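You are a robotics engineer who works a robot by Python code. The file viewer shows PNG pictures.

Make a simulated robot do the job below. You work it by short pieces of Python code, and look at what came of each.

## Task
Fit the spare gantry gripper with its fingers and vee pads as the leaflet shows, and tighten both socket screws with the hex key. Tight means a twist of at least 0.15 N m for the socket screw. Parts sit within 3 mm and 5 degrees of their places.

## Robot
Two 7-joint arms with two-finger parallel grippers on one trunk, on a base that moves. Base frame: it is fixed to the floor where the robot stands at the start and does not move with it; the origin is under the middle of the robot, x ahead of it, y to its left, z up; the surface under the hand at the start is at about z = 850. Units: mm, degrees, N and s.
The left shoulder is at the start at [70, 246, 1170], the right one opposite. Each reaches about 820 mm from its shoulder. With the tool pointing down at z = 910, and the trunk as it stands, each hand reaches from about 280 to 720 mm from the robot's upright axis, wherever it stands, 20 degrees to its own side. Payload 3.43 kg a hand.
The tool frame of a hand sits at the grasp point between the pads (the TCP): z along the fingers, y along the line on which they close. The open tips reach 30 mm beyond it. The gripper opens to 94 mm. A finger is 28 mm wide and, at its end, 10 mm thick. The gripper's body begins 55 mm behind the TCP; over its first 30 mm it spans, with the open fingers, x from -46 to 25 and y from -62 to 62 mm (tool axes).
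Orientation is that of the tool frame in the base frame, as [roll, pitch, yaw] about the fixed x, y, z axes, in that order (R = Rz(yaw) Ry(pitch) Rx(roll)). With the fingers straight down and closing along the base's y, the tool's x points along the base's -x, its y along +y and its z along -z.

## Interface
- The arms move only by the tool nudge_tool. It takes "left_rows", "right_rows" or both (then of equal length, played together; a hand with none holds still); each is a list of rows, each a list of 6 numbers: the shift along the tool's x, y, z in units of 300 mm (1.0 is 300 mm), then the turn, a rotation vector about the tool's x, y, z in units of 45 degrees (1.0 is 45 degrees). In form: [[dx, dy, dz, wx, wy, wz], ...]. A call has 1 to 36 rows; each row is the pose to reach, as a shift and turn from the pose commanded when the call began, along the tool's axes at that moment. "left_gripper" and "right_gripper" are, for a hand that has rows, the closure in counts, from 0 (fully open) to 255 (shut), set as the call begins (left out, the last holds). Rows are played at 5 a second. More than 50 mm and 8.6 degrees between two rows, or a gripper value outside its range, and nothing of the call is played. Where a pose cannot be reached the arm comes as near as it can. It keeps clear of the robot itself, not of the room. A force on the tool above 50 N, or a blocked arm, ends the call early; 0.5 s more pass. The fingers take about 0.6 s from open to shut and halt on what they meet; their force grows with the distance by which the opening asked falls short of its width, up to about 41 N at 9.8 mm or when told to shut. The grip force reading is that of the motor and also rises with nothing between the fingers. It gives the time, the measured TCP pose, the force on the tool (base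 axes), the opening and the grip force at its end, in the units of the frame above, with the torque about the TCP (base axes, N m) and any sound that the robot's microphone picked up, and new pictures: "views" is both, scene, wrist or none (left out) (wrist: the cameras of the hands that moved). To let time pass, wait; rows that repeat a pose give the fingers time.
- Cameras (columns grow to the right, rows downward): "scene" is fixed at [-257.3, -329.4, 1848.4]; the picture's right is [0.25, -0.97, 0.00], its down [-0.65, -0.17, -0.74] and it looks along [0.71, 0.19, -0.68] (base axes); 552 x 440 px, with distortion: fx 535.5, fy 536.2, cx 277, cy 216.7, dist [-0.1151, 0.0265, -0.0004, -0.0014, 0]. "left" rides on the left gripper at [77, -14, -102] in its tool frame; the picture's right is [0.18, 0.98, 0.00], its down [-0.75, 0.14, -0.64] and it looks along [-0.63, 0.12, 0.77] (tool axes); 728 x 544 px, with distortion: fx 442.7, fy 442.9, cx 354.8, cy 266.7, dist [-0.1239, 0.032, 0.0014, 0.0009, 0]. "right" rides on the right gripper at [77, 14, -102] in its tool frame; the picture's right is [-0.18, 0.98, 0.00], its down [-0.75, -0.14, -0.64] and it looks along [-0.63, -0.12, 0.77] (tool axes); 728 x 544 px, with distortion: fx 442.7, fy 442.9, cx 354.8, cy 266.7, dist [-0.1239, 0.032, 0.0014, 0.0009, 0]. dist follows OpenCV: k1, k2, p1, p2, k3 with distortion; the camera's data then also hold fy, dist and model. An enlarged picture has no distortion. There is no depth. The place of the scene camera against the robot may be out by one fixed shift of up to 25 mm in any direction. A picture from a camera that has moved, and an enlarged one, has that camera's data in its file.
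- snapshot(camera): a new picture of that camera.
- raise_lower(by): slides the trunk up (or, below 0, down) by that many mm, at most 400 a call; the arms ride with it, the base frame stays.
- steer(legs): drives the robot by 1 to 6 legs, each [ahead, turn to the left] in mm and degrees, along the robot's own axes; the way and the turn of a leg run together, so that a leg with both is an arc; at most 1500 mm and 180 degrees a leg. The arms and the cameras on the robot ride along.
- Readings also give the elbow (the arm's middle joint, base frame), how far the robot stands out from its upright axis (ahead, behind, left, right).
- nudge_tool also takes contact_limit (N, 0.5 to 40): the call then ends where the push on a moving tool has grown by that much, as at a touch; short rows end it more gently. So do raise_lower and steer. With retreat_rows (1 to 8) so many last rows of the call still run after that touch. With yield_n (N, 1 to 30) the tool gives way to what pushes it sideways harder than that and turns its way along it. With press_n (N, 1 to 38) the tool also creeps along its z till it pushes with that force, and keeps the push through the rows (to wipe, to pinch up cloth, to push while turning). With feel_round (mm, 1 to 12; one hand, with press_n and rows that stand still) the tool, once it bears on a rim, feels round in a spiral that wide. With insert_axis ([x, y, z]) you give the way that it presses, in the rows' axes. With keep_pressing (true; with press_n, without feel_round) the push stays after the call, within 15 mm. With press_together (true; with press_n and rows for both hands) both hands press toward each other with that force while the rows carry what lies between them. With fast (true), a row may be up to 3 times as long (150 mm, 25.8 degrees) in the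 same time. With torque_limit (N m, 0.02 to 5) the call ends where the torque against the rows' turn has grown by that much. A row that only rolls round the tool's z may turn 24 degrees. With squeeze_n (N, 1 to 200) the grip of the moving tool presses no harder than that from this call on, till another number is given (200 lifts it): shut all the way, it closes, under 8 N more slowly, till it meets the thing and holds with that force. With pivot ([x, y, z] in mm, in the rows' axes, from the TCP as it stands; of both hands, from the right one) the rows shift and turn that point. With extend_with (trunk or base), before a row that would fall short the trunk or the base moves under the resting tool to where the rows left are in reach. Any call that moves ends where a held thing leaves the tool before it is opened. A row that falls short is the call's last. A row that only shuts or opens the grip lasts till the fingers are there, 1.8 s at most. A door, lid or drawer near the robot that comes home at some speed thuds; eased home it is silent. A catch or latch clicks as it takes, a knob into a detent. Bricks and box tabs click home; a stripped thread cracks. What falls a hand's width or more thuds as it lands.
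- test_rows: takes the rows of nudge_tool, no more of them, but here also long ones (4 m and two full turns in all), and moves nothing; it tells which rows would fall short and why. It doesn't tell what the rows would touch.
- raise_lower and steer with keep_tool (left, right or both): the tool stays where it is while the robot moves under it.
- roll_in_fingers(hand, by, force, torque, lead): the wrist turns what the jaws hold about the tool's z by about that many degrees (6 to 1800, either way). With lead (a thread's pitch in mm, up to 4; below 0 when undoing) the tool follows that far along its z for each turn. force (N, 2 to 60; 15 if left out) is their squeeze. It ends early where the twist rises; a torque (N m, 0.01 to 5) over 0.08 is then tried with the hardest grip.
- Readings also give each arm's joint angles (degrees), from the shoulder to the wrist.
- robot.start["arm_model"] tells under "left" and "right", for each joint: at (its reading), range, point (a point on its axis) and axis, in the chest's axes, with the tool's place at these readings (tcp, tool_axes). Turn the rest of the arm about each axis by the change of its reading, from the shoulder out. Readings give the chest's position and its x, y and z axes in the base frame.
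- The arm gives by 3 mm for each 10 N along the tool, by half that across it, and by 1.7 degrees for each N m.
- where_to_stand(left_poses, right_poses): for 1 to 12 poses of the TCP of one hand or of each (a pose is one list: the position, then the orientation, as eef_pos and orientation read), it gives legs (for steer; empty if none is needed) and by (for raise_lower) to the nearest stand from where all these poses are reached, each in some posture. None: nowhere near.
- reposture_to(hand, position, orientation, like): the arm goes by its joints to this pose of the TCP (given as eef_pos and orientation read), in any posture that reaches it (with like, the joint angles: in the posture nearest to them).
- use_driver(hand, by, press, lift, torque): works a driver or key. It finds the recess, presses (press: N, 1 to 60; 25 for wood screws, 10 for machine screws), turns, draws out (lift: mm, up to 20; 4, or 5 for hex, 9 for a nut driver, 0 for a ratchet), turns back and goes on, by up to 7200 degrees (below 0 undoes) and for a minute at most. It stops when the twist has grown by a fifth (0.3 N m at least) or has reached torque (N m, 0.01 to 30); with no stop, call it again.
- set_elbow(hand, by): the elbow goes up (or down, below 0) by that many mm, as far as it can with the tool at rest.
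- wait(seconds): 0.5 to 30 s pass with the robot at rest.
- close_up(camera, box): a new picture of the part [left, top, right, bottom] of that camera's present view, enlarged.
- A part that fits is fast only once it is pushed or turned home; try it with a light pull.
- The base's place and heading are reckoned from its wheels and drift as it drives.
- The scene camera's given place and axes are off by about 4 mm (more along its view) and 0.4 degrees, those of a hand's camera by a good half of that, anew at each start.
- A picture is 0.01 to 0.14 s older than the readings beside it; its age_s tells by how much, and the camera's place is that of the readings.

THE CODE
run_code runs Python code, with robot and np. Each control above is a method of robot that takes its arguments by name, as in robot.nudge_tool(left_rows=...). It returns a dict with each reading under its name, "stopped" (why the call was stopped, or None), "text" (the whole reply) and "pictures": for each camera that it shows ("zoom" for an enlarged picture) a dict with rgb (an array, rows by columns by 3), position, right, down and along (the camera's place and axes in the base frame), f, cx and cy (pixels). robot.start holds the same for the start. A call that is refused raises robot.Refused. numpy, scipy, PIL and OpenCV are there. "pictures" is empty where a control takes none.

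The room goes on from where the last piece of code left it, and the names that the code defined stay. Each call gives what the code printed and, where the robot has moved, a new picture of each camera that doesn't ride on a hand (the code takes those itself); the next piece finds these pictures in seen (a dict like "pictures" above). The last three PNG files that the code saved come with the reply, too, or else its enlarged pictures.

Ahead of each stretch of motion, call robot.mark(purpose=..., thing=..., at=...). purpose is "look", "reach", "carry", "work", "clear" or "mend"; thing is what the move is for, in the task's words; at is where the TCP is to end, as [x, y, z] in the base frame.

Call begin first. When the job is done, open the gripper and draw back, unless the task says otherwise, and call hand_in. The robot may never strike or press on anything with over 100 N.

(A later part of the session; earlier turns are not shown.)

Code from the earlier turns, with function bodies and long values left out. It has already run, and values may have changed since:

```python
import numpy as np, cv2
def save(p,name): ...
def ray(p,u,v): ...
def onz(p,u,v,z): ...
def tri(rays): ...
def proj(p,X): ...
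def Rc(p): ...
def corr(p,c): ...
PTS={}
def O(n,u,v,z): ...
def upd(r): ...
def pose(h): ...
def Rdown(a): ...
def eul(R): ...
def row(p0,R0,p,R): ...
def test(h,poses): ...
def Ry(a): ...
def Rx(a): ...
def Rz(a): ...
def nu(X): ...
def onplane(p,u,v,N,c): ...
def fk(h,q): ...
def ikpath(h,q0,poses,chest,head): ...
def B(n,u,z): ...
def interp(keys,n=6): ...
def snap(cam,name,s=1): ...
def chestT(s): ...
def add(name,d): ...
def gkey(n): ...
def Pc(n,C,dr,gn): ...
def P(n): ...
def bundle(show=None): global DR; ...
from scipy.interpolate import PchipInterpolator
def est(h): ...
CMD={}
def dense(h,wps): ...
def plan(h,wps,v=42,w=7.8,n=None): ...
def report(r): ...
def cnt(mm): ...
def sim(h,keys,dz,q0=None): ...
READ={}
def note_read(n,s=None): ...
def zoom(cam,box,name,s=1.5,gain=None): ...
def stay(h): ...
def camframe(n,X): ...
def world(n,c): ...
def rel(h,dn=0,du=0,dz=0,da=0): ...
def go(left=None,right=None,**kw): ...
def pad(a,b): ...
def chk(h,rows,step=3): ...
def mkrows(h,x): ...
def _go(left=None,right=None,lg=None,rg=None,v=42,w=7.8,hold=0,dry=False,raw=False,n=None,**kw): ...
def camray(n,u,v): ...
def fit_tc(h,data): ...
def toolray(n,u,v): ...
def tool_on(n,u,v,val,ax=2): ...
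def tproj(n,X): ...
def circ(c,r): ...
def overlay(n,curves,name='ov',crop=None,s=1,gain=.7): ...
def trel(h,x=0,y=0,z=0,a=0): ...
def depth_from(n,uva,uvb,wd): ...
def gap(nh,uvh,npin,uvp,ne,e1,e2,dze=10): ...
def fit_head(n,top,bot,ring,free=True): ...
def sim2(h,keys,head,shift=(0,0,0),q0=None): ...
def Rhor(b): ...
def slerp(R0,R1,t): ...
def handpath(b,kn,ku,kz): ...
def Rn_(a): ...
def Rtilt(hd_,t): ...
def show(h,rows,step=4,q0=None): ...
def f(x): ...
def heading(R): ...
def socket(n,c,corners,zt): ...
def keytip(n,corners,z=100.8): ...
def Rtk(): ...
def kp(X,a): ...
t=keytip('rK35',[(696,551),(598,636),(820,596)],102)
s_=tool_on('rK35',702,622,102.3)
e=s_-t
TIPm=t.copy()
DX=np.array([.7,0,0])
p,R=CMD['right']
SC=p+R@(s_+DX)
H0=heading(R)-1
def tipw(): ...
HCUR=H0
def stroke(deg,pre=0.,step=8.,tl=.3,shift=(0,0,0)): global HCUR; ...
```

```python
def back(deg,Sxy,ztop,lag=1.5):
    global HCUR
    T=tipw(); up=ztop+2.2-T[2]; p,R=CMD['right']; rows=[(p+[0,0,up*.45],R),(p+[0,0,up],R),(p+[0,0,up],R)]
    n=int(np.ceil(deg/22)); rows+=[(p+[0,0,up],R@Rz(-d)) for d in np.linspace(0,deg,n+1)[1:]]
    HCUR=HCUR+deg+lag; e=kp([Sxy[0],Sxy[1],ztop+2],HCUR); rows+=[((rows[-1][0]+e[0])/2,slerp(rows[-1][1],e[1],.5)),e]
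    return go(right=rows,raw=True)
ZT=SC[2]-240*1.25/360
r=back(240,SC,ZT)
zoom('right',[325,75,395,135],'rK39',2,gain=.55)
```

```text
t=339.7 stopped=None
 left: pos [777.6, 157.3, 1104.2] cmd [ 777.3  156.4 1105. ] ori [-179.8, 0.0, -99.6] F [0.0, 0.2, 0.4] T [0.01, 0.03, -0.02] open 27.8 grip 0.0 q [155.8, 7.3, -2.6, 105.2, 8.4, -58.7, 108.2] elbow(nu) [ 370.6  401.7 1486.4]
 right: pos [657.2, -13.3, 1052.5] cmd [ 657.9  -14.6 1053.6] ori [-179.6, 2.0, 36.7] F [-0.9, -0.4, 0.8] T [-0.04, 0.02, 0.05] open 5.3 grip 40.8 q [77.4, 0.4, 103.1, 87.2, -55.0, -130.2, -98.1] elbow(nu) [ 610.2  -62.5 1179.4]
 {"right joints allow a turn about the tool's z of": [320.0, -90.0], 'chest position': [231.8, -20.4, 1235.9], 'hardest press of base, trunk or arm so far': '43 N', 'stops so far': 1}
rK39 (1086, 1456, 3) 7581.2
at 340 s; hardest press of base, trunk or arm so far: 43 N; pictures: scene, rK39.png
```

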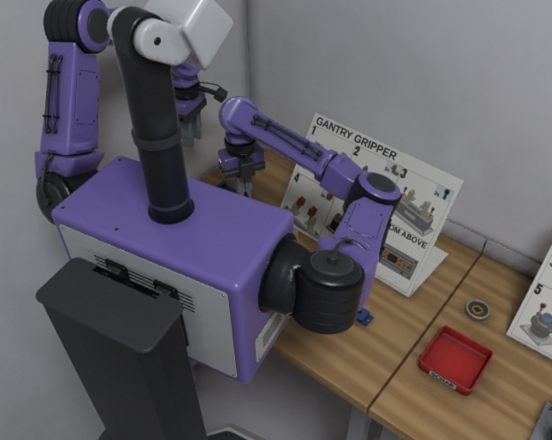

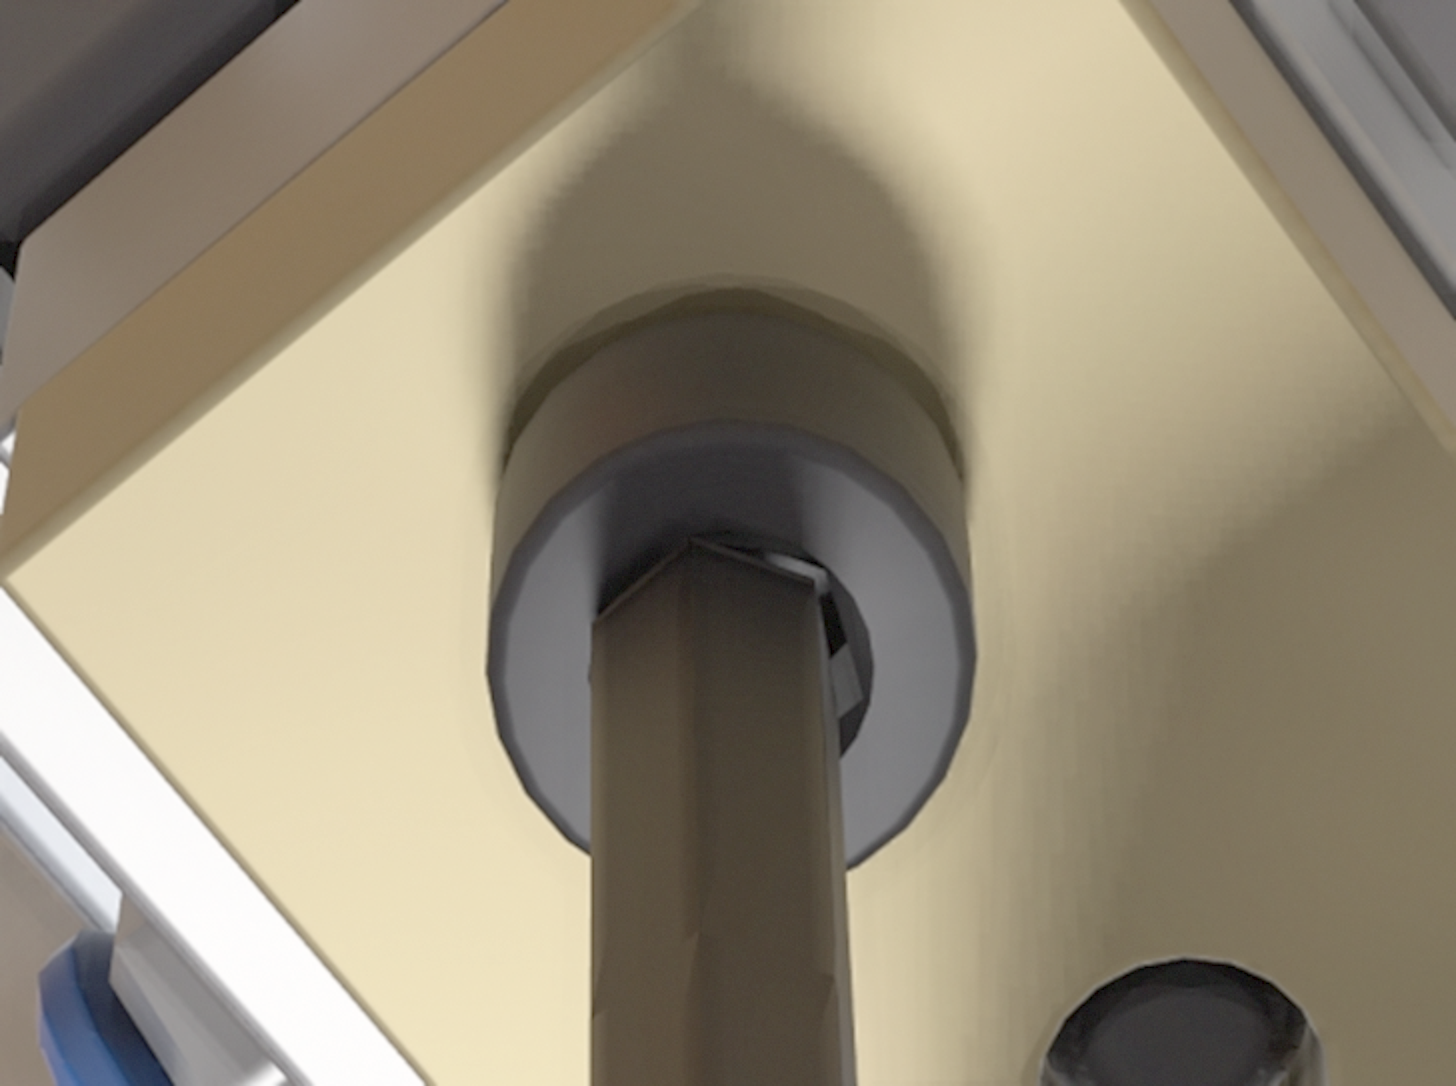

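```python
def seat(dx,dy,da,depth=7,first=.3):
    global HCUR
    T=tipw()+CMD['right'][1]@np.array([dx,dy,0]); HCUR+=da
    zs=[first,first]+[-x for x in np.arange(1,depth+.1,1)]
    r=go(right=[kp(T+[0,0,z],HCUR) for z in zs],raw=True,contact_limit=4)
    dz=tipw()[2]-T[2]; CMD['right']=kp(T+[0,0,dz],HCUR); print('sank',round(-dz,1)); return r
r=seat(-.15,.4,4,depth=6)
zoom('right',[325,75,395,135],'rK40',1.5,gain=.55)
```

```text
t=341.6 stopped=None
 left: pos [777.4, 157.2, 1104.3] cmd [ 777.3  156.4 1105. ] ori [-179.8, 0.0, -99.6] F [0.3, 0.3, -0.5] T [0.01, 0.0, 0.01] open 27.8 grip 0.0 q [155.6, 7.3, -2.6, 105.2, 8.3, -58.4, 108.2] elbow(nu) [ 372.1  403.5 1484. ]
 right: pos [657.2, -14.7, 1047.4] cmd [ 658.   -15.  1047.6] ori [-179.7, 1.7, 40.8] F [-0.3, -0.5, 2.5] T [-0.07, 0.03, -0.01] open 5.3 grip 41.0 q [75.2, 0.3, 104.1, 87.6, -56.7, -131.6, -101.7] elbow(nu) [ 605.9  -64.  1168. ]
 {"right joints allow a turn about the tool's z of": [320.0, -90.0], 'chest position': [232.4, -19.9, 1238.5], 'hardest press of base, trunk or arm so far': '43 N', 'stops so far': 1}
sank 6.0
rK40 (814, 1092, 3) 5685.9
at 342 s; hardest press of base, trunk or arm so far: 43 N; pictures: scene, rK40.png
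```

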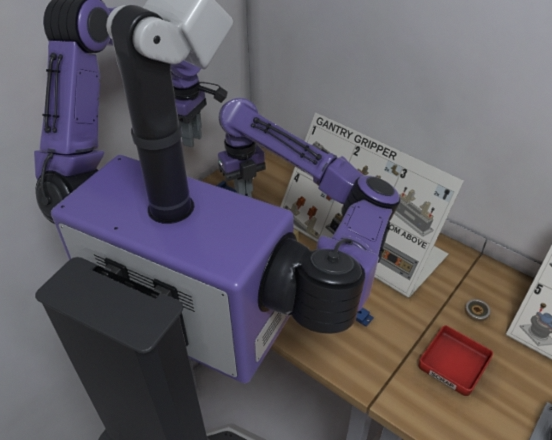

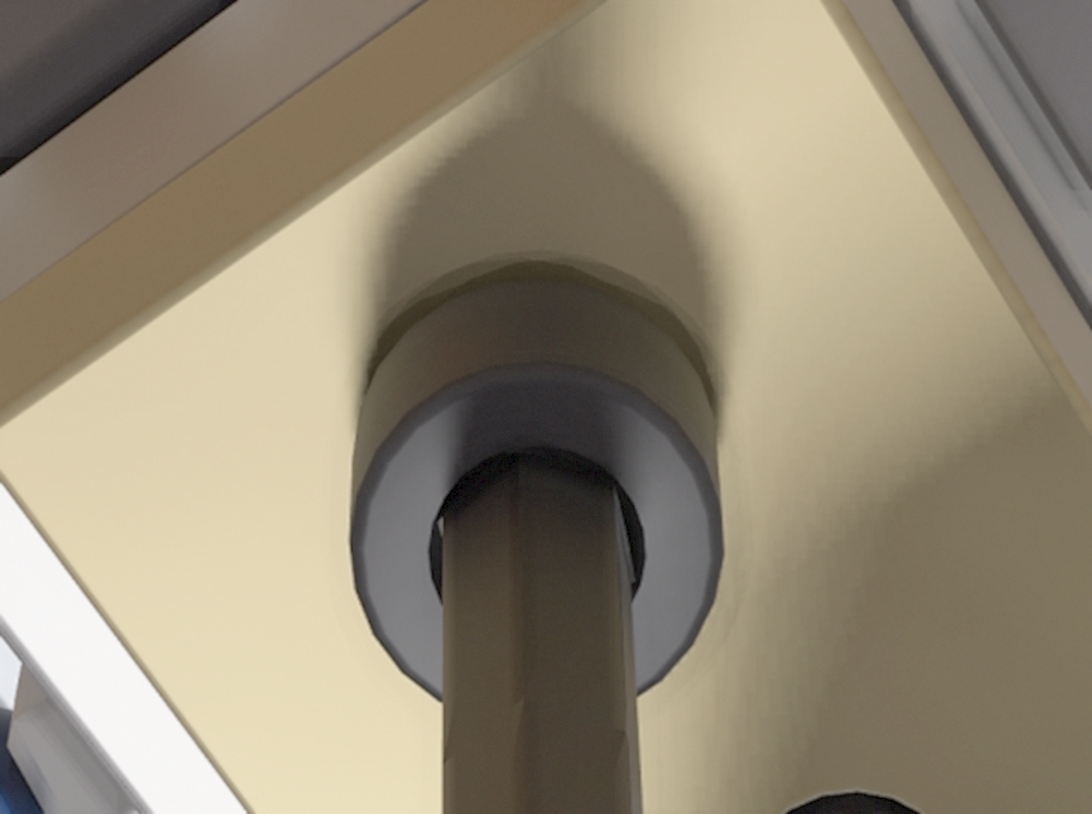

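```python
def stroke(deg,pre=0.,step=8.,tl=.3,shift=(0,0,0),hold=3):
    global HCUR
    T=tipw(); n=int(np.ceil(abs(deg)/step)); ds=np.linspace(0,deg,n+1)[1:]
    rows=[kp(T+np.array(shift)*min(1,(i+1)/3)+[0,0,-pre*min(1,(i+1)/2)-d*1.25/360],HCUR-d) for i,d in enumerate(ds)]
    r=go(right=rows,raw=True,hold=hold,torque_limit=tl)
    if r['stopped']:
        d=(HCUR-heading(pose('right')[1])+20)%360-20; HCUR-=d; CMD['right']=kp(T+np.array(shift)+[0,0,-pre-d*1.25/360],HCUR); print('turned',round(d,1))
    else: HCUR-=deg
    print('heading',round(HCUR,1)); return r
r=stroke(170,step=5,tl=.12,hold=2)
zoom('right',[315,65,405,145],'rK41',1.5,gain=.55)
```

```text
t=348.9 stopped=None
 left: pos [777.3, 157.1, 1104.4] cmd [ 777.3  156.4 1105. ] ori [-179.8, 0.0, -99.6] F [0.0, 0.3, -0.4] T [0.01, 0.04, -0.02] open 27.8 grip 0.1 q [156.0, 7.3, -2.6, 105.1, 8.5, -59.1, 108.4] elbow(nu) [ 366.   402.2 1484.9]
 right: pos [656.5, -14.6, 1046.5] cmd [ 658.3  -14.9 1047. ] ori [179.9, 1.6, -129.4] F [-0.4, -1.8, 4.7] T [-0.16, 0.04, -0.02] open 5.3 grip 41.0 q [101.6, 3.1, 79.6, 90.6, -50.5, -94.2, 50.6] elbow(nu) [ 617.3  -75.8 1287.8]
 {'left_mean force': [-0.07, -0.33, 0.08], 'right_mean force': [-0.6, -1.65, 4.33], "right joints allow a turn about the tool's z of": [150.0, -250.0], 'chest position': [233.3, -20.2, 1233.0], 'hardest press of base, trunk or arm so far': '43 N', 'stops so far': 1}
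heading -309.3
rK41 (814, 1092, 3) 4258.200000000001
at 349 s; hardest press of base, trunk or arm so far: 43 N; pictures: scene, rK41.png
```

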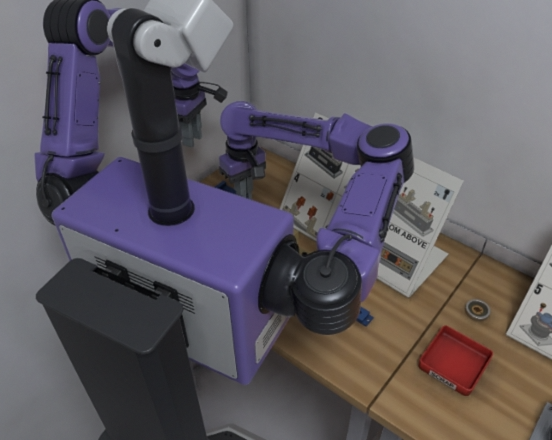

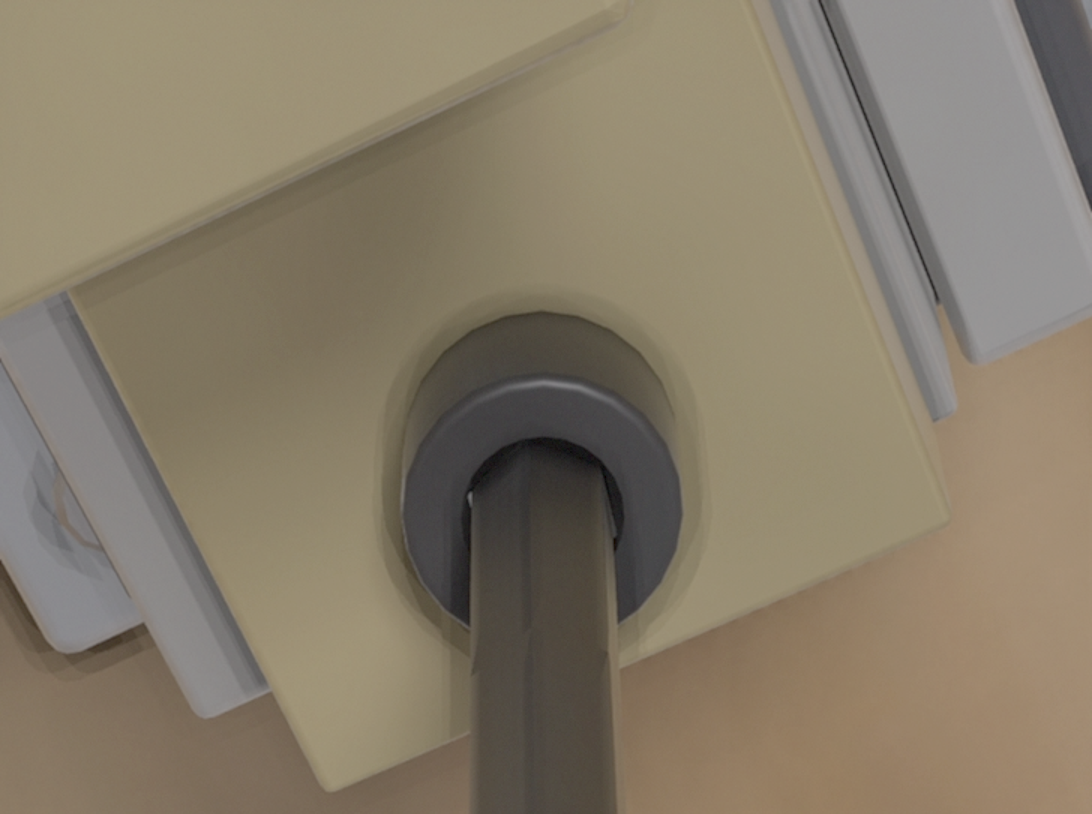

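```python
r=stroke(100,step=4,tl=.12,hold=2,shift=(-.2,-.5,0))
zoom('right',[315,65,405,145],'rK42',1.5,gain=.55)
```

```text
t=354.4 stopped=None
 left: pos [777.3, 157.7, 1104.2] cmd [ 777.3  156.4 1105. ] ori [-179.8, 0.0, -99.6] F [-0.1, 0.1, 1.1] T [0.01, 0.02, 0.0] open 27.8 grip 0.1 q [155.6, 7.3, -2.6, 105.2, 8.3, -58.4, 108.2] elbow(nu) [ 371.9  401.7 1486.5]
 right: pos [656.2, -14.8, 1046.1] cmd [ 657.9  -15.6 1046.7] ori [-180.0, 1.7, 131.0] F [-1.4, 1.7, -0.6] T [0.16, 0.06, 0.03] open 5.3 grip 41.0 q [118.5, -4.2, 63.5, 89.6, -37.7, -77.8, 138.6] elbow(nu) [ 581.   -45.2 1363.9]
 {'left_mean force': [0.03, -0.07, -0.13], 'right_mean force': [-0.07, 0.49, 1.52], "right joints allow a turn about the tool's z of": [50.0, -360.0], 'chest position': [232.9, -19.2, 1237.1], 'hardest press of base, trunk or arm so far': '43 N', 'stops so far': 1}
heading -409.3
rK42 (814, 1092, 3) 4258.200000000001
at 354 s; hardest press of base, trunk or arm so far: 43 N; pictures: scene, rK42.png
```

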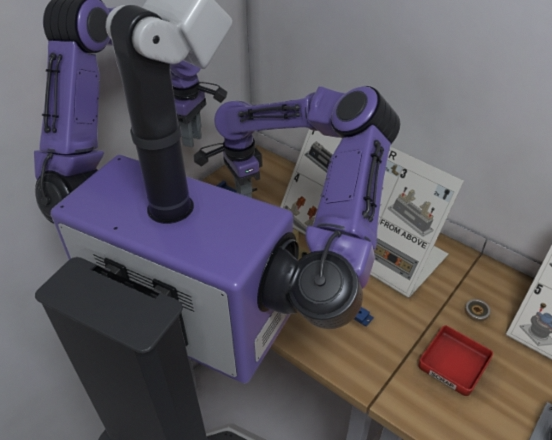

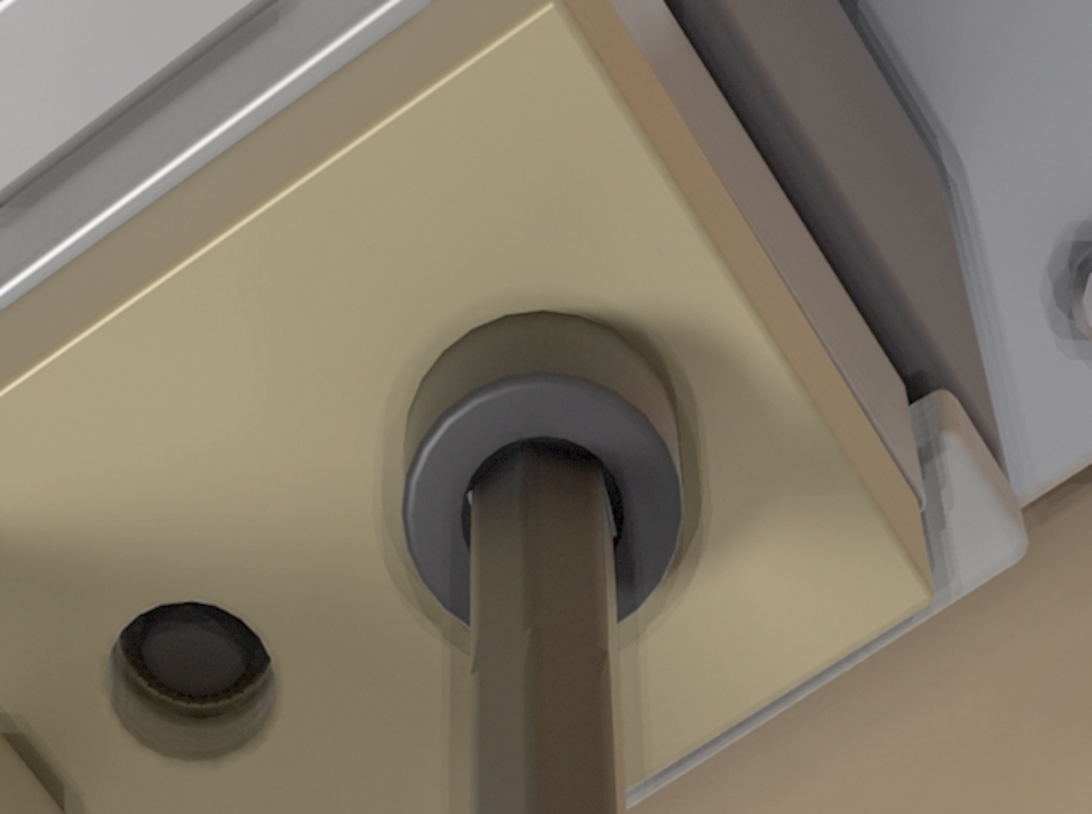

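```python
T=tipw(); print(T.round(2),SC.round(2))
ZT=T[2]+5.0
r=back(240,[658.0,-15.0]+(T[:2]-T[:2]) if False else (SC[:2]+[0.05,-.4]),ZT-.5,lag=4)
zoom('right',[325,75,395,135],'rK43',2,gain=.55)
```

```text
[657.92 -15.47 944.6 ] [658.   -14.56 950.37]
t=358.2 stopped=None
 left: pos [777.6, 157.2, 1104.2] cmd [ 777.3  156.4 1105. ] ori [-179.8, 0.0, -99.6] F [0.2, 0.7, 0.5] T [0.01, -0.02, 0.0] open 27.8 grip 0.0 q [155.5, 7.5, -2.5, 105.3, 8.0, -58.4, 108.4] elbow(nu) [ 369.7  403.4 1488.9]
 right: pos [656.6, -13.5, 1052.1] cmd [ 657.9  -14.9 1053.2] ori [-179.7, 1.9, 14.6] F [-0.3, 0.6, -0.5] T [-0.02, -0.02, 0.0] open 5.3 grip 40.9 q [77.8, 1.1, 102.3, 87.7, -55.6, -127.8, -77.5] elbow(nu) [ 611.5  -63.  1180.6]
 {"right joints allow a turn about the tool's z of": [300.0, -110.0], 'chest position': [233.1, -19.6, 1237.5], 'hardest press of base, trunk or arm so far': '43 N', 'stops so far': 1}
rK43 (1086, 1456, 3) 7581.2
at 358 s; hardest press of base, trunk or arm so far: 43 N; pictures: scene, rK43.png
```

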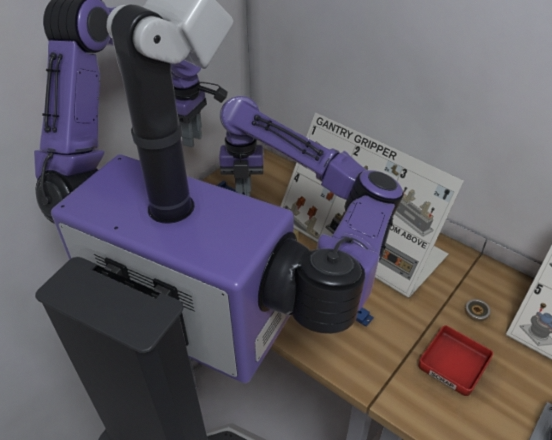

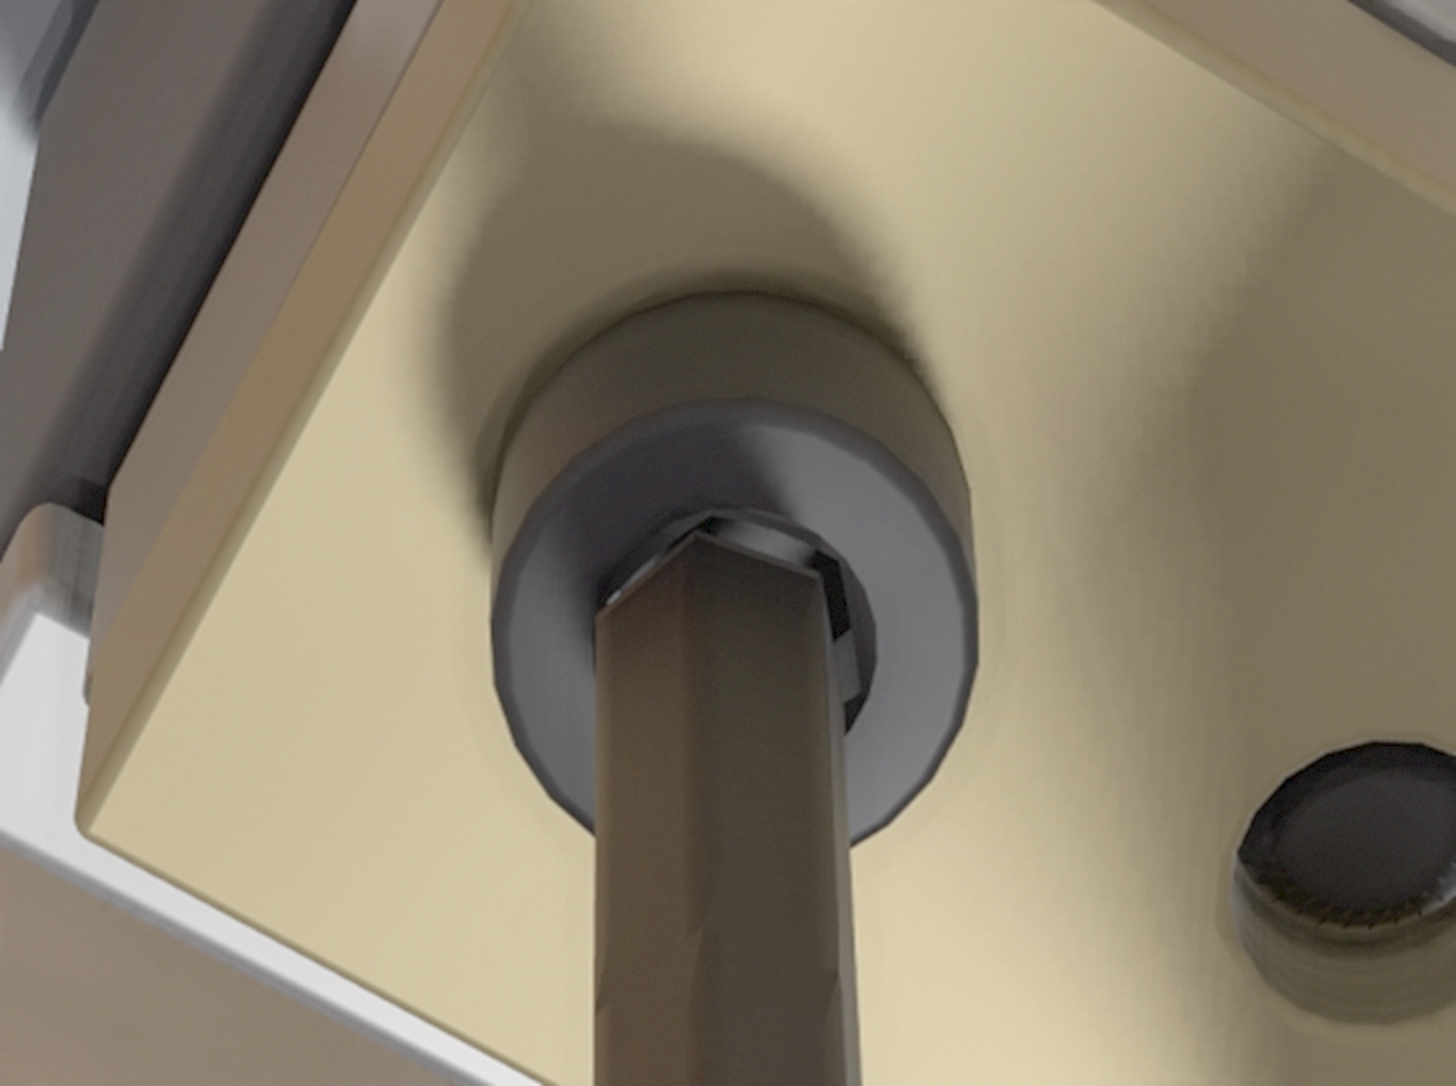

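```python
r=seat(-.1,.4,2,depth=7,first=0)
zoom('right',[325,75,395,135],'rK44',1,gain=.55)
```

```text
t=360.1 stopped=None
 left: pos [777.4, 157.5, 1104.3] cmd [ 777.3  156.4 1105. ] ori [-179.8, 0.0, -99.6] F [-1.2, 0.5, 0.2] T [0.01, 0.03, 0.0] open 27.8 grip 0.0 q [155.5, 7.5, -2.5, 105.3, 8.0, -58.4, 108.4] elbow(nu) [ 369.7  403.4 1488.9]
 right: pos [656.6, -15.6, 1046.0] cmd [ 657.9  -15.3 1046.2] ori [-179.6, 1.9, 16.8] F [-0.6, 1.5, 1.1] T [0.11, 0.03, 0.01] open 5.3 grip 41.1 q [76.9, 1.3, 102.4, 87.8, -56.6, -127.5, -80.1] elbow(nu) [ 610.8  -66.1 1176.2]
 {"right joints allow a turn about the tool's z of": [300.0, -110.0], 'chest position': [233.0, -19.4, 1237.5], 'hardest press of base, trunk or arm so far': '43 N', 'stops so far': 1}
sank 7.0
rK44 (543, 728, 3) 3790.6
at 360 s; hardest press of base, trunk or arm so far: 43 N; pictures: scene, rK44.png
```

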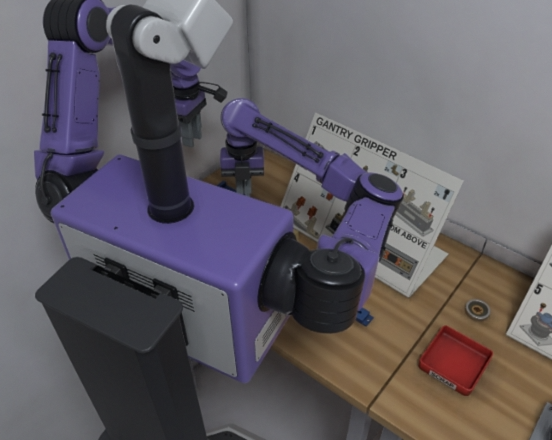

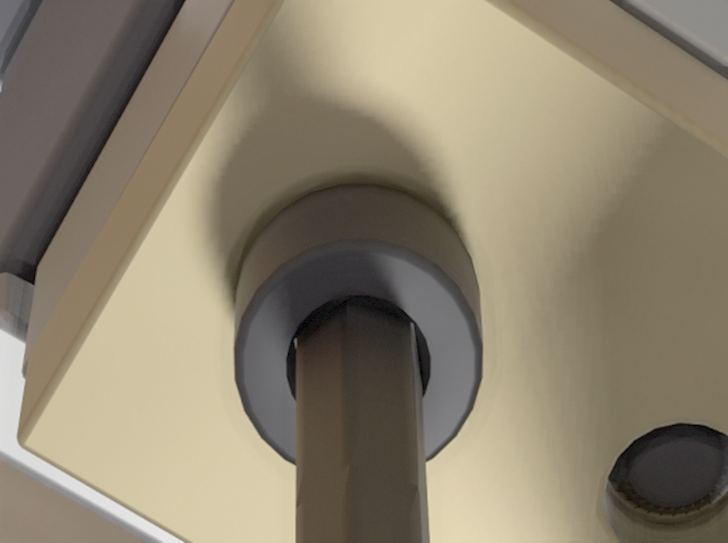

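```python
r=stroke(136,step=4,tl=.12,hold=2,pre=.3)
zoom('right',[315,65,405,145],'rK45',1.5,gain=.55)
```

```text
t=366.4 stopped=stopped in row 24 (right hand): the torque grew by the amount asked; the commanded pose is now the measured one
 left: pos [777.5, 157.1, 1104.2] cmd [ 777.3  156.4 1105. ] ori [-179.8, 0.0, -99.6] F [0.4, 0.5, 0.1] T [0.03, 0.04, 0.02] open 27.8 grip 0.0 q [155.5, 7.4, -2.6, 105.3, 8.2, -58.3, 108.2] elbow(nu) [ 370.5  403.  1486. ]
 right: pos [656.5, -15.8, 1045.6] cmd [ 656.5  -15.8 1045.6] ori [-179.8, 2.4, -76.0] F [-0.6, 0.0, 1.1] T [0.03, 0.04, 0.08] open 5.3 grip 40.8 q [89.3, 4.5, 90.4, 90.2, -55.5, -107.1, 2.9] elbow(nu) [ 622.8  -76.7 1235.5]
 {"right joints allow a turn about the tool's z of": [210.0, -200.0], 'chest position': [233.1, -19.7, 1237.6], 'hardest press of base, trunk or arm so far': '43 N', 'stops so far': 1, 'stopped in row 24 (right hand)': 'the torque grew by the amount asked; the commanded pose is now the measured one'}
turned 92.7
heading -256.0
rK45 (814, 1092, 3) 4258.200000000001
at 366 s; hardest press of base, trunk or arm so far: 43 N; pictures: scene, rK45.png
```

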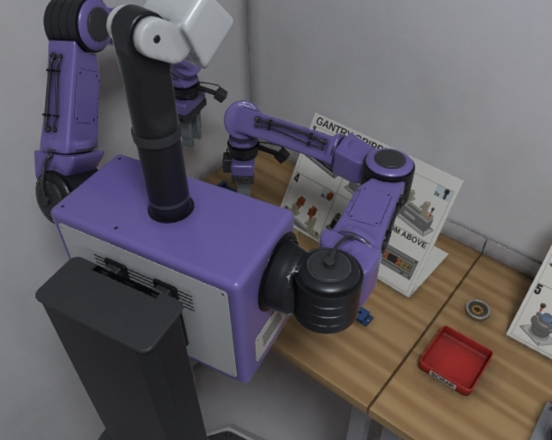

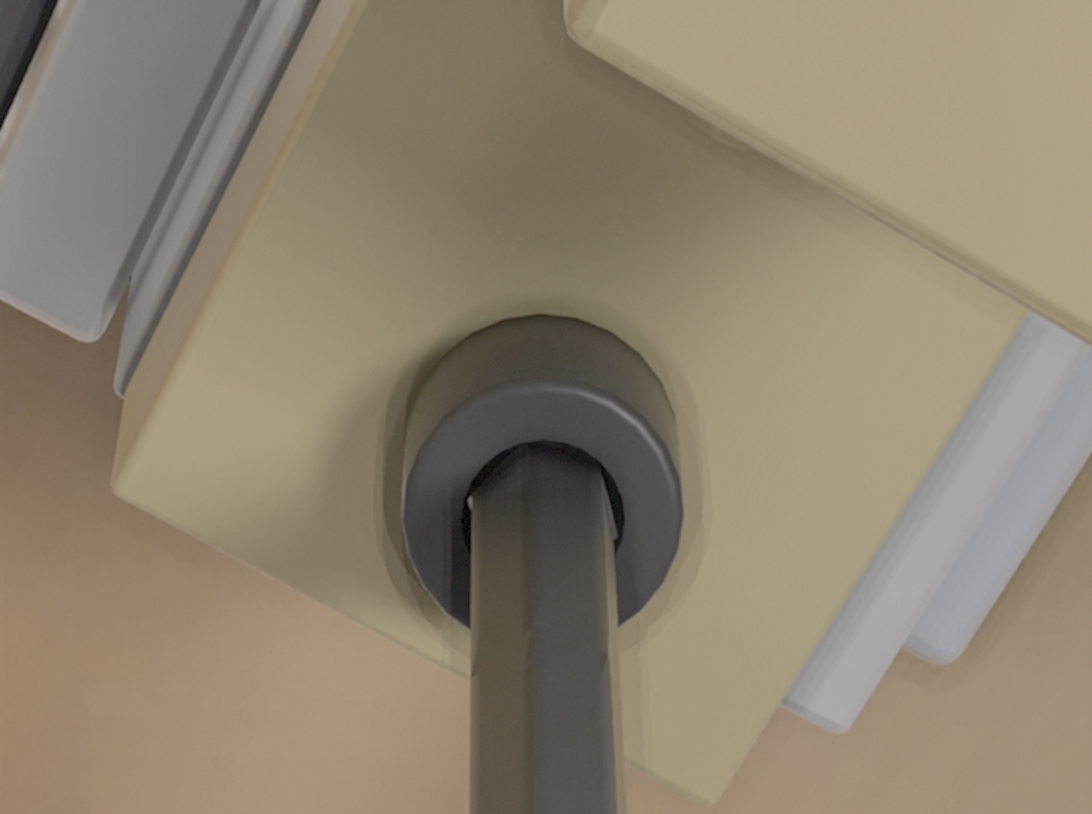

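```python
r=stroke(30,step=1,tl=.25,hold=3)
zoom('right',[315,65,405,145],'rK46',1.5,gain=.55)
```

```text
t=373.4 stopped=None
 left: pos [777.2, 155.6, 1105.1] cmd [ 777.3  156.4 1105. ] ori [-179.8, 0.0, -99.6] F [0.1, -0.3, -0.5] T [-0.02, -0.04, 0.03] open 27.8 grip 0.0 q [155.5, 7.3, -2.6, 105.3, 8.4, -58.3, 108.0] elbow(nu) [ 373.5  398.5 1487.9]
 right: pos [655.9, -14.6, 1047.0] cmd [ 658.2  -15.3 1045.4] ori [-179.8, 2.2, -105.8] F [1.4, 0.3, 0.3] T [0.01, -0.13, 0.21] open 5.4 grip 40.9 q [94.7, 4.6, 85.3, 91.4, -54.7, -100.3, 30.4] elbow(nu) [ 623.4  -81.6 1258.8]
 {'left_mean force': [-0.36, 0.01, 0.24], 'right_mean force': [0.9, 0.16, 0.9], "right joints allow a turn about the tool's z of": [180.0, -230.0], 'chest position': [234.2, -20.1, 1238.2], 'hardest press of base, trunk or arm so far': '43 N', 'stops so far': 1}
heading -286.0
rK46 (814, 1092, 3) 4258.200000000001
at 373 s; hardest press of base, trunk or arm so far: 43 N; pictures: scene, rK46.png
```

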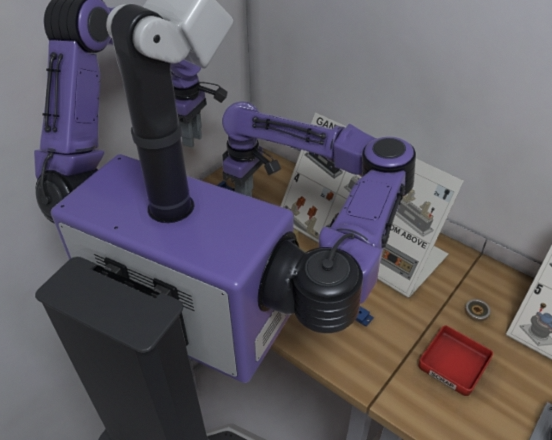

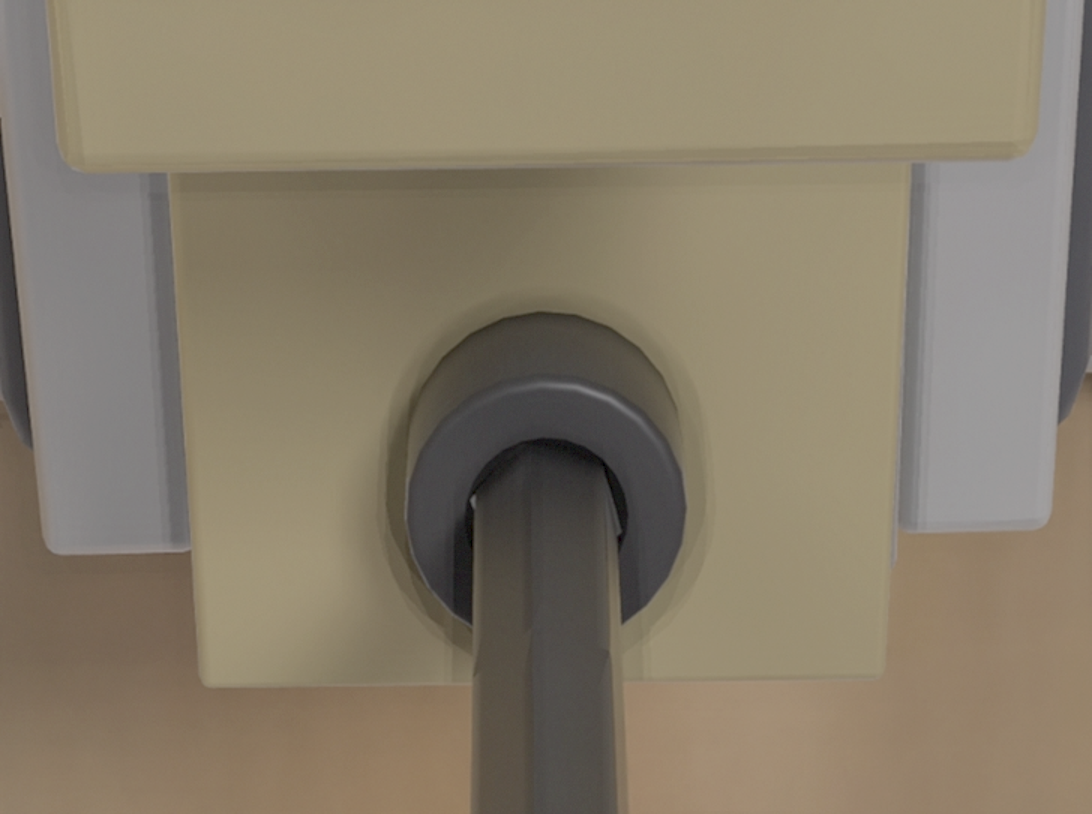

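```python
r=stroke(18,step=2,tl=.14,hold=3)
zoom('right',[315,65,405,145],'rK47',1,gain=.55)
```

```text
t=377.6 stopped=stopped in row 8 (right hand): the torque grew by the amount asked; the commanded pose is now the measured one
 left: pos [776.9, 155.5, 1105.3] cmd [ 777.3  156.4 1105. ] ori [-179.8, 0.0, -99.6] F [-0.4, -0.5, 0.1] T [-0.02, -0.02, -0.01] open 27.8 grip 0.0 q [155.6, 7.3, -2.6, 105.2, 8.4, -58.4, 108.1] elbow(nu) [ 373.5  398.5 1487.9]
 right: pos [656.3, -14.6, 1047.0] cmd [ 656.3  -14.6 1047. ] ori [-179.9, 2.2, -119.9] F [-1.2, 0.4, 1.0] T [-0.03, 0.04, 0.14] open 5.4 grip 40.7 q [97.1, 4.2, 83.1, 91.3, -53.7, -97.8, 43.3] elbow(nu) [ 620.3  -77.9 1270.5]
 {"right joints allow a turn about the tool's z of": [160.0, -240.0], 'chest position': [232.1, -19.4, 1237.8], 'hardest press of base, trunk or arm so far': '43 N', 'stops so far': 1, 'stopped in row 8 (right hand)': 'the torque grew by the amount asked; the commanded pose is now the measured one'}
turned 13.9
heading -299.9
rK47 (543, 728, 3) 2838.8
at 378 s; hardest press of base, trunk or arm so far: 43 N; pictures: scene, rK47.png
```

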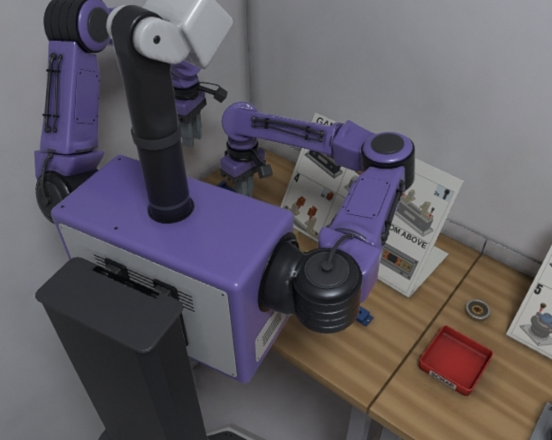

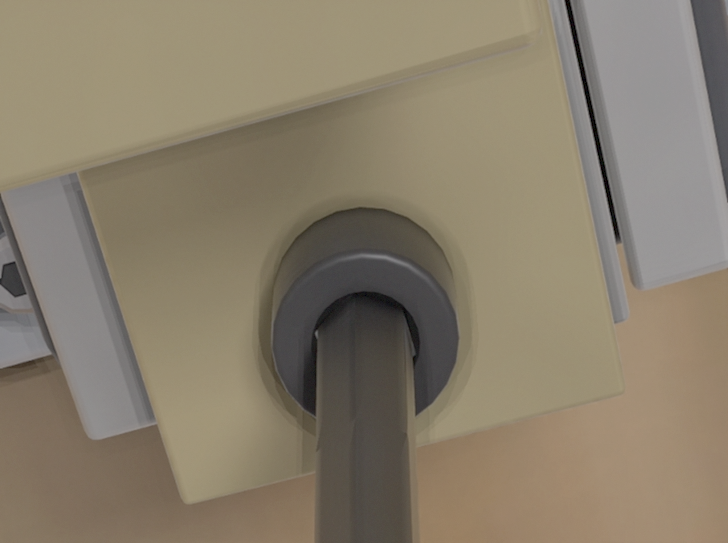

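```python
sv=CMD['right']; CMD['right']=(np.array([579.7,-174.6,972.3]),READ[gkey('rS15b')][1]); Cw,HXR=socket('rS15b',(541,360),[(537,270),(630,310),(635,402),(549,450),(455,413),(447,323)],22.4); CMD['right']=sv
SR=np.array([SC[0],SC[1]-.4,950.6])+(PTS['holeR']-PTS['holeL'])*[1,1,0]; print(SR)
HR=HXR+180 if HXR<45 else HXR+120
T=tipw(); H=HCUR+360; print(H,HR)
def kplan(keys,v=30,w=8):
    Ps=np.array([k[0] for k in keys]); As=np.array([k[1] for k in keys]); d=np.maximum(np.linalg.norm(np.diff(Ps,axis=0),axis=1)/v,np.abs(np.diff(As))/w); t=np.concatenate([[0],np.cumsum(d)])
    f=PchipInterpolator(t,np.column_stack([Ps,As])); X=f(np.linspace(0,t[-1],500)); ds=np.maximum(np.linalg.norm(np.diff(X[:,:3],axis=0),axis=1)/v,np.abs(np.diff(X[:,3]))/w)+1e-9; s=np.concatenate([[0],np.cumsum(ds)])
    N=int(np.ceil(s[-1]+2)); k=np.arange(N); wt=np.minimum(1,np.minimum((k+1)/2.5,(N-k)/3.)); fr=np.cumsum(wt)/wt.sum()
    return [kp(x[:3],x[3]) for x in np.stack([np.interp(fr*s[-1],s,X[:,j]) for j in range(4)],1)]
rows=[kp(T,H+2),kp(T+[0,0,4],H+2)]+kplan([(T+[0,0,4],H+2),(T+[0,0,16],H+3),(B(601,250,1003),H+35),(B(601,100,1003),HR-35),(SR+[0,0,20],HR-4),(SR+[0,0,2.5],HR)])
go(right=rows,raw=True,dry=True); q=show('right',rows,4)
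show('right',[kp(SR+[0,0,-4],HR-d) for d in np.arange(8,280,8)],6,q0=q)
print([nu(p+R@TIPm).round(0).tolist() for p,R in rows])
```

```text
socket tool [ 0.58 -0.01 22.4 ] world [ 580.25 -175.27  949.91] corners [[-37.9, 3.3], [-100.3, 3.5], [-160.7, 3.7], [144.1, 3.8], [87.2, 3.7], [27.2, 3.4]] hex 23.3 key 30.0
[ 583.40263888 -178.06051424  950.6       ]
60.10000000000002 203.26844013262115
23 rows: every row is in reach
   [ 603.9  262.2 1060.7] [  98.    4.   84.   90.  -51. -100.   41.] 0.0 elbow [ 618.7  -78.1 1276.3] wrist [ 603.7  256.4 1250.6]
   [ 601.4  252.2 1104.3] [  98.    6.   91.   92.  -46. -110.   17.] 0.0 elbow [ 620.6  -88.  1278.4] wrist [ 604.   247.  1294.2]
   [ 598.9  204.5 1105.1] [  92.   15.   97.  102.  -45. -117.   -7.] 0.0 elbow [ 628.6 -131.1 1254. ] wrist [ 603.7  201.3 1295. ]
   [ 599.2  126.4 1105.1] [  86.   29.  103.  115.  -42. -126.  -33.] 0.0 elbow [ 623.8 -202.4 1227.4] wrist [ 605.  126. 1295.]
   [ 602.7   90.1 1098.7] [  79.   34.  109.  120.  -39. -135.  -59.] 0.0 elbow [ 614.2 -230.9 1199. ] wrist [ 607.9   92.7 1288.7]
   [ 604.2   83.  1055.2] [  67.   34.  113.  122.  -46. -140.  -80.] 0.0 elbow [ 601.  -234.  1148.1] wrist [ 608.    87.3 1245.1]
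   [ 604.2   83.1 1048.7] [  70.   36.  109.  122.  -50. -132.  -54.] 0.0 elbow [ 602.6 -242.2 1162. ] wrist [ 609.7   84.7 1238.6]
   [ 604.2   83.2 1048.7] [  77.   39.  103.  123.  -53. -121.  -12.] 0.0 elbow [ 605.2 -252.  1189.3] wrist [ 609.2   80.1 1238.6]
   [ 604.3   83.2 1048.7] [  84.   40.   96.  124.  -56. -113.   32.] 0.0 elbow [ 606.5 -257.6 1216.2] wrist [ 605.4   77.5 1238.6]
   [ 604.4   83.1 1048.7] [  92.   40.   88.  124.  -57. -106.   78.] 0.0 elbow [ 607.5 -257.1 1244.6] wrist [ 600.9   78.5 1238.6]
   [ 604.4   83.  1048.7] [ 100.   39.   81.  124.  -56. -100.  124.] 0.0 elbow [ 607.4 -251.  1275. ] wrist [ 598.6   82.6 1238.6]
   [ 604.3   82.9 1048.7] [108.  36.  73. 123. -54. -94. 168.] 0.0 elbow [ 604.6 -241.7 1306.8] wrist [ 600.1   87.  1238.6]
[[604.0, 263.0, 943.0], [604.0, 263.0, 947.0], [604.0, 263.0, 959.0], [604.0, 262.0, 977.0], [603.0, 259.0, 990.0], [602.0, 256.0, 998.0], [601.0, 253.0, 1002.0], [600.0, 248.0, 1003.0], [599.0, 238.0, 1003.0], [599.0, 223.0, 1003.0], [598.0, 205.0, 1003.0], [598.0, 185.0, 1003.0], [598.0, 164.0, 1003.0], [598.0, 144.0, 1003.0], [599.0, 126.0, 1003.0], [599.0, 112.0, 1003.0], [600.0, 101.0, 1003.0], [601.0, 95.0, 1002.0], [602.0, 90.0, 997.0], [603.0, 85.0, 988.0], [604.0, 83.0, 976.0], [604.0, 83.0, 962.0], [604.0, 82.0, 953.0]]
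at 378 s; hardest press of base, trunk or arm so far: 43 N; pictures: scene
```

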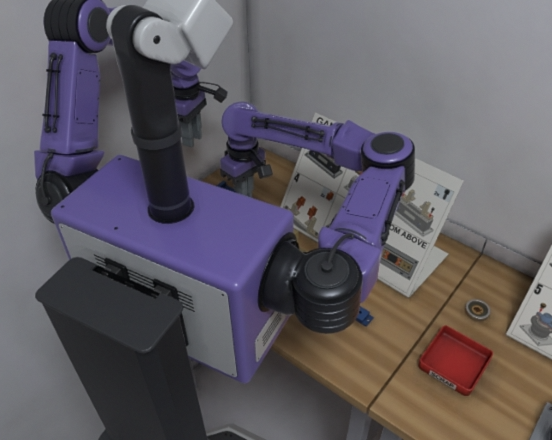

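```python
robot.mark(purpose='carry',thing='hex key',at=rows[-1][0].round(0).tolist())
r=go(right=rows,raw=True); HCUR=HR
zoom('right',[325,75,395,135],'rK48',2,gain=.55)
go(right=[kp(SR+[0,0,2],HR-d) for d in np.arange(8,265,8)],raw=True,dry=True); None
```

```text
t=382.6 stopped=None
 left: pos [776.9, 155.1, 1105.4] cmd [ 777.3  156.4 1105. ] ori [-179.8, 0.0, -99.6] F [0.7, 0.2, 0.2] T [0.02, 0.0, 0.03] open 27.8 grip 0.0 q [155.7, 7.3, -2.6, 105.2, 8.4, -58.5, 108.1] elbow(nu) [ 372.1  402.8 1483.8]
 right: pos [581.7, -178.8, 1056.1] cmd [ 583.3 -178.  1055.2] ori [-179.7, 1.2, 23.7] F [-0.2, 0.3, 0.0] T [0.0, -0.03, 0.0] open 5.3 grip 40.9 q [67.3, 34.9, 112.9, 122.6, -47.0, -138.5, -80.9] elbow(nu) [ 602.6 -237.8 1149.3]
 {"right joints allow a turn about the tool's z of": [360.0, -110.0], 'chest position': [233.0, -20.6, 1236.0], 'hardest press of base, trunk or arm so far': '43 N', 'stops so far': 1}
rK48 (1086, 1456, 3) 7581.2
33 rows: every row is in reach
at 383 s; hardest press of base, trunk or arm so far: 43 N; pictures: scene, rK48.png
```

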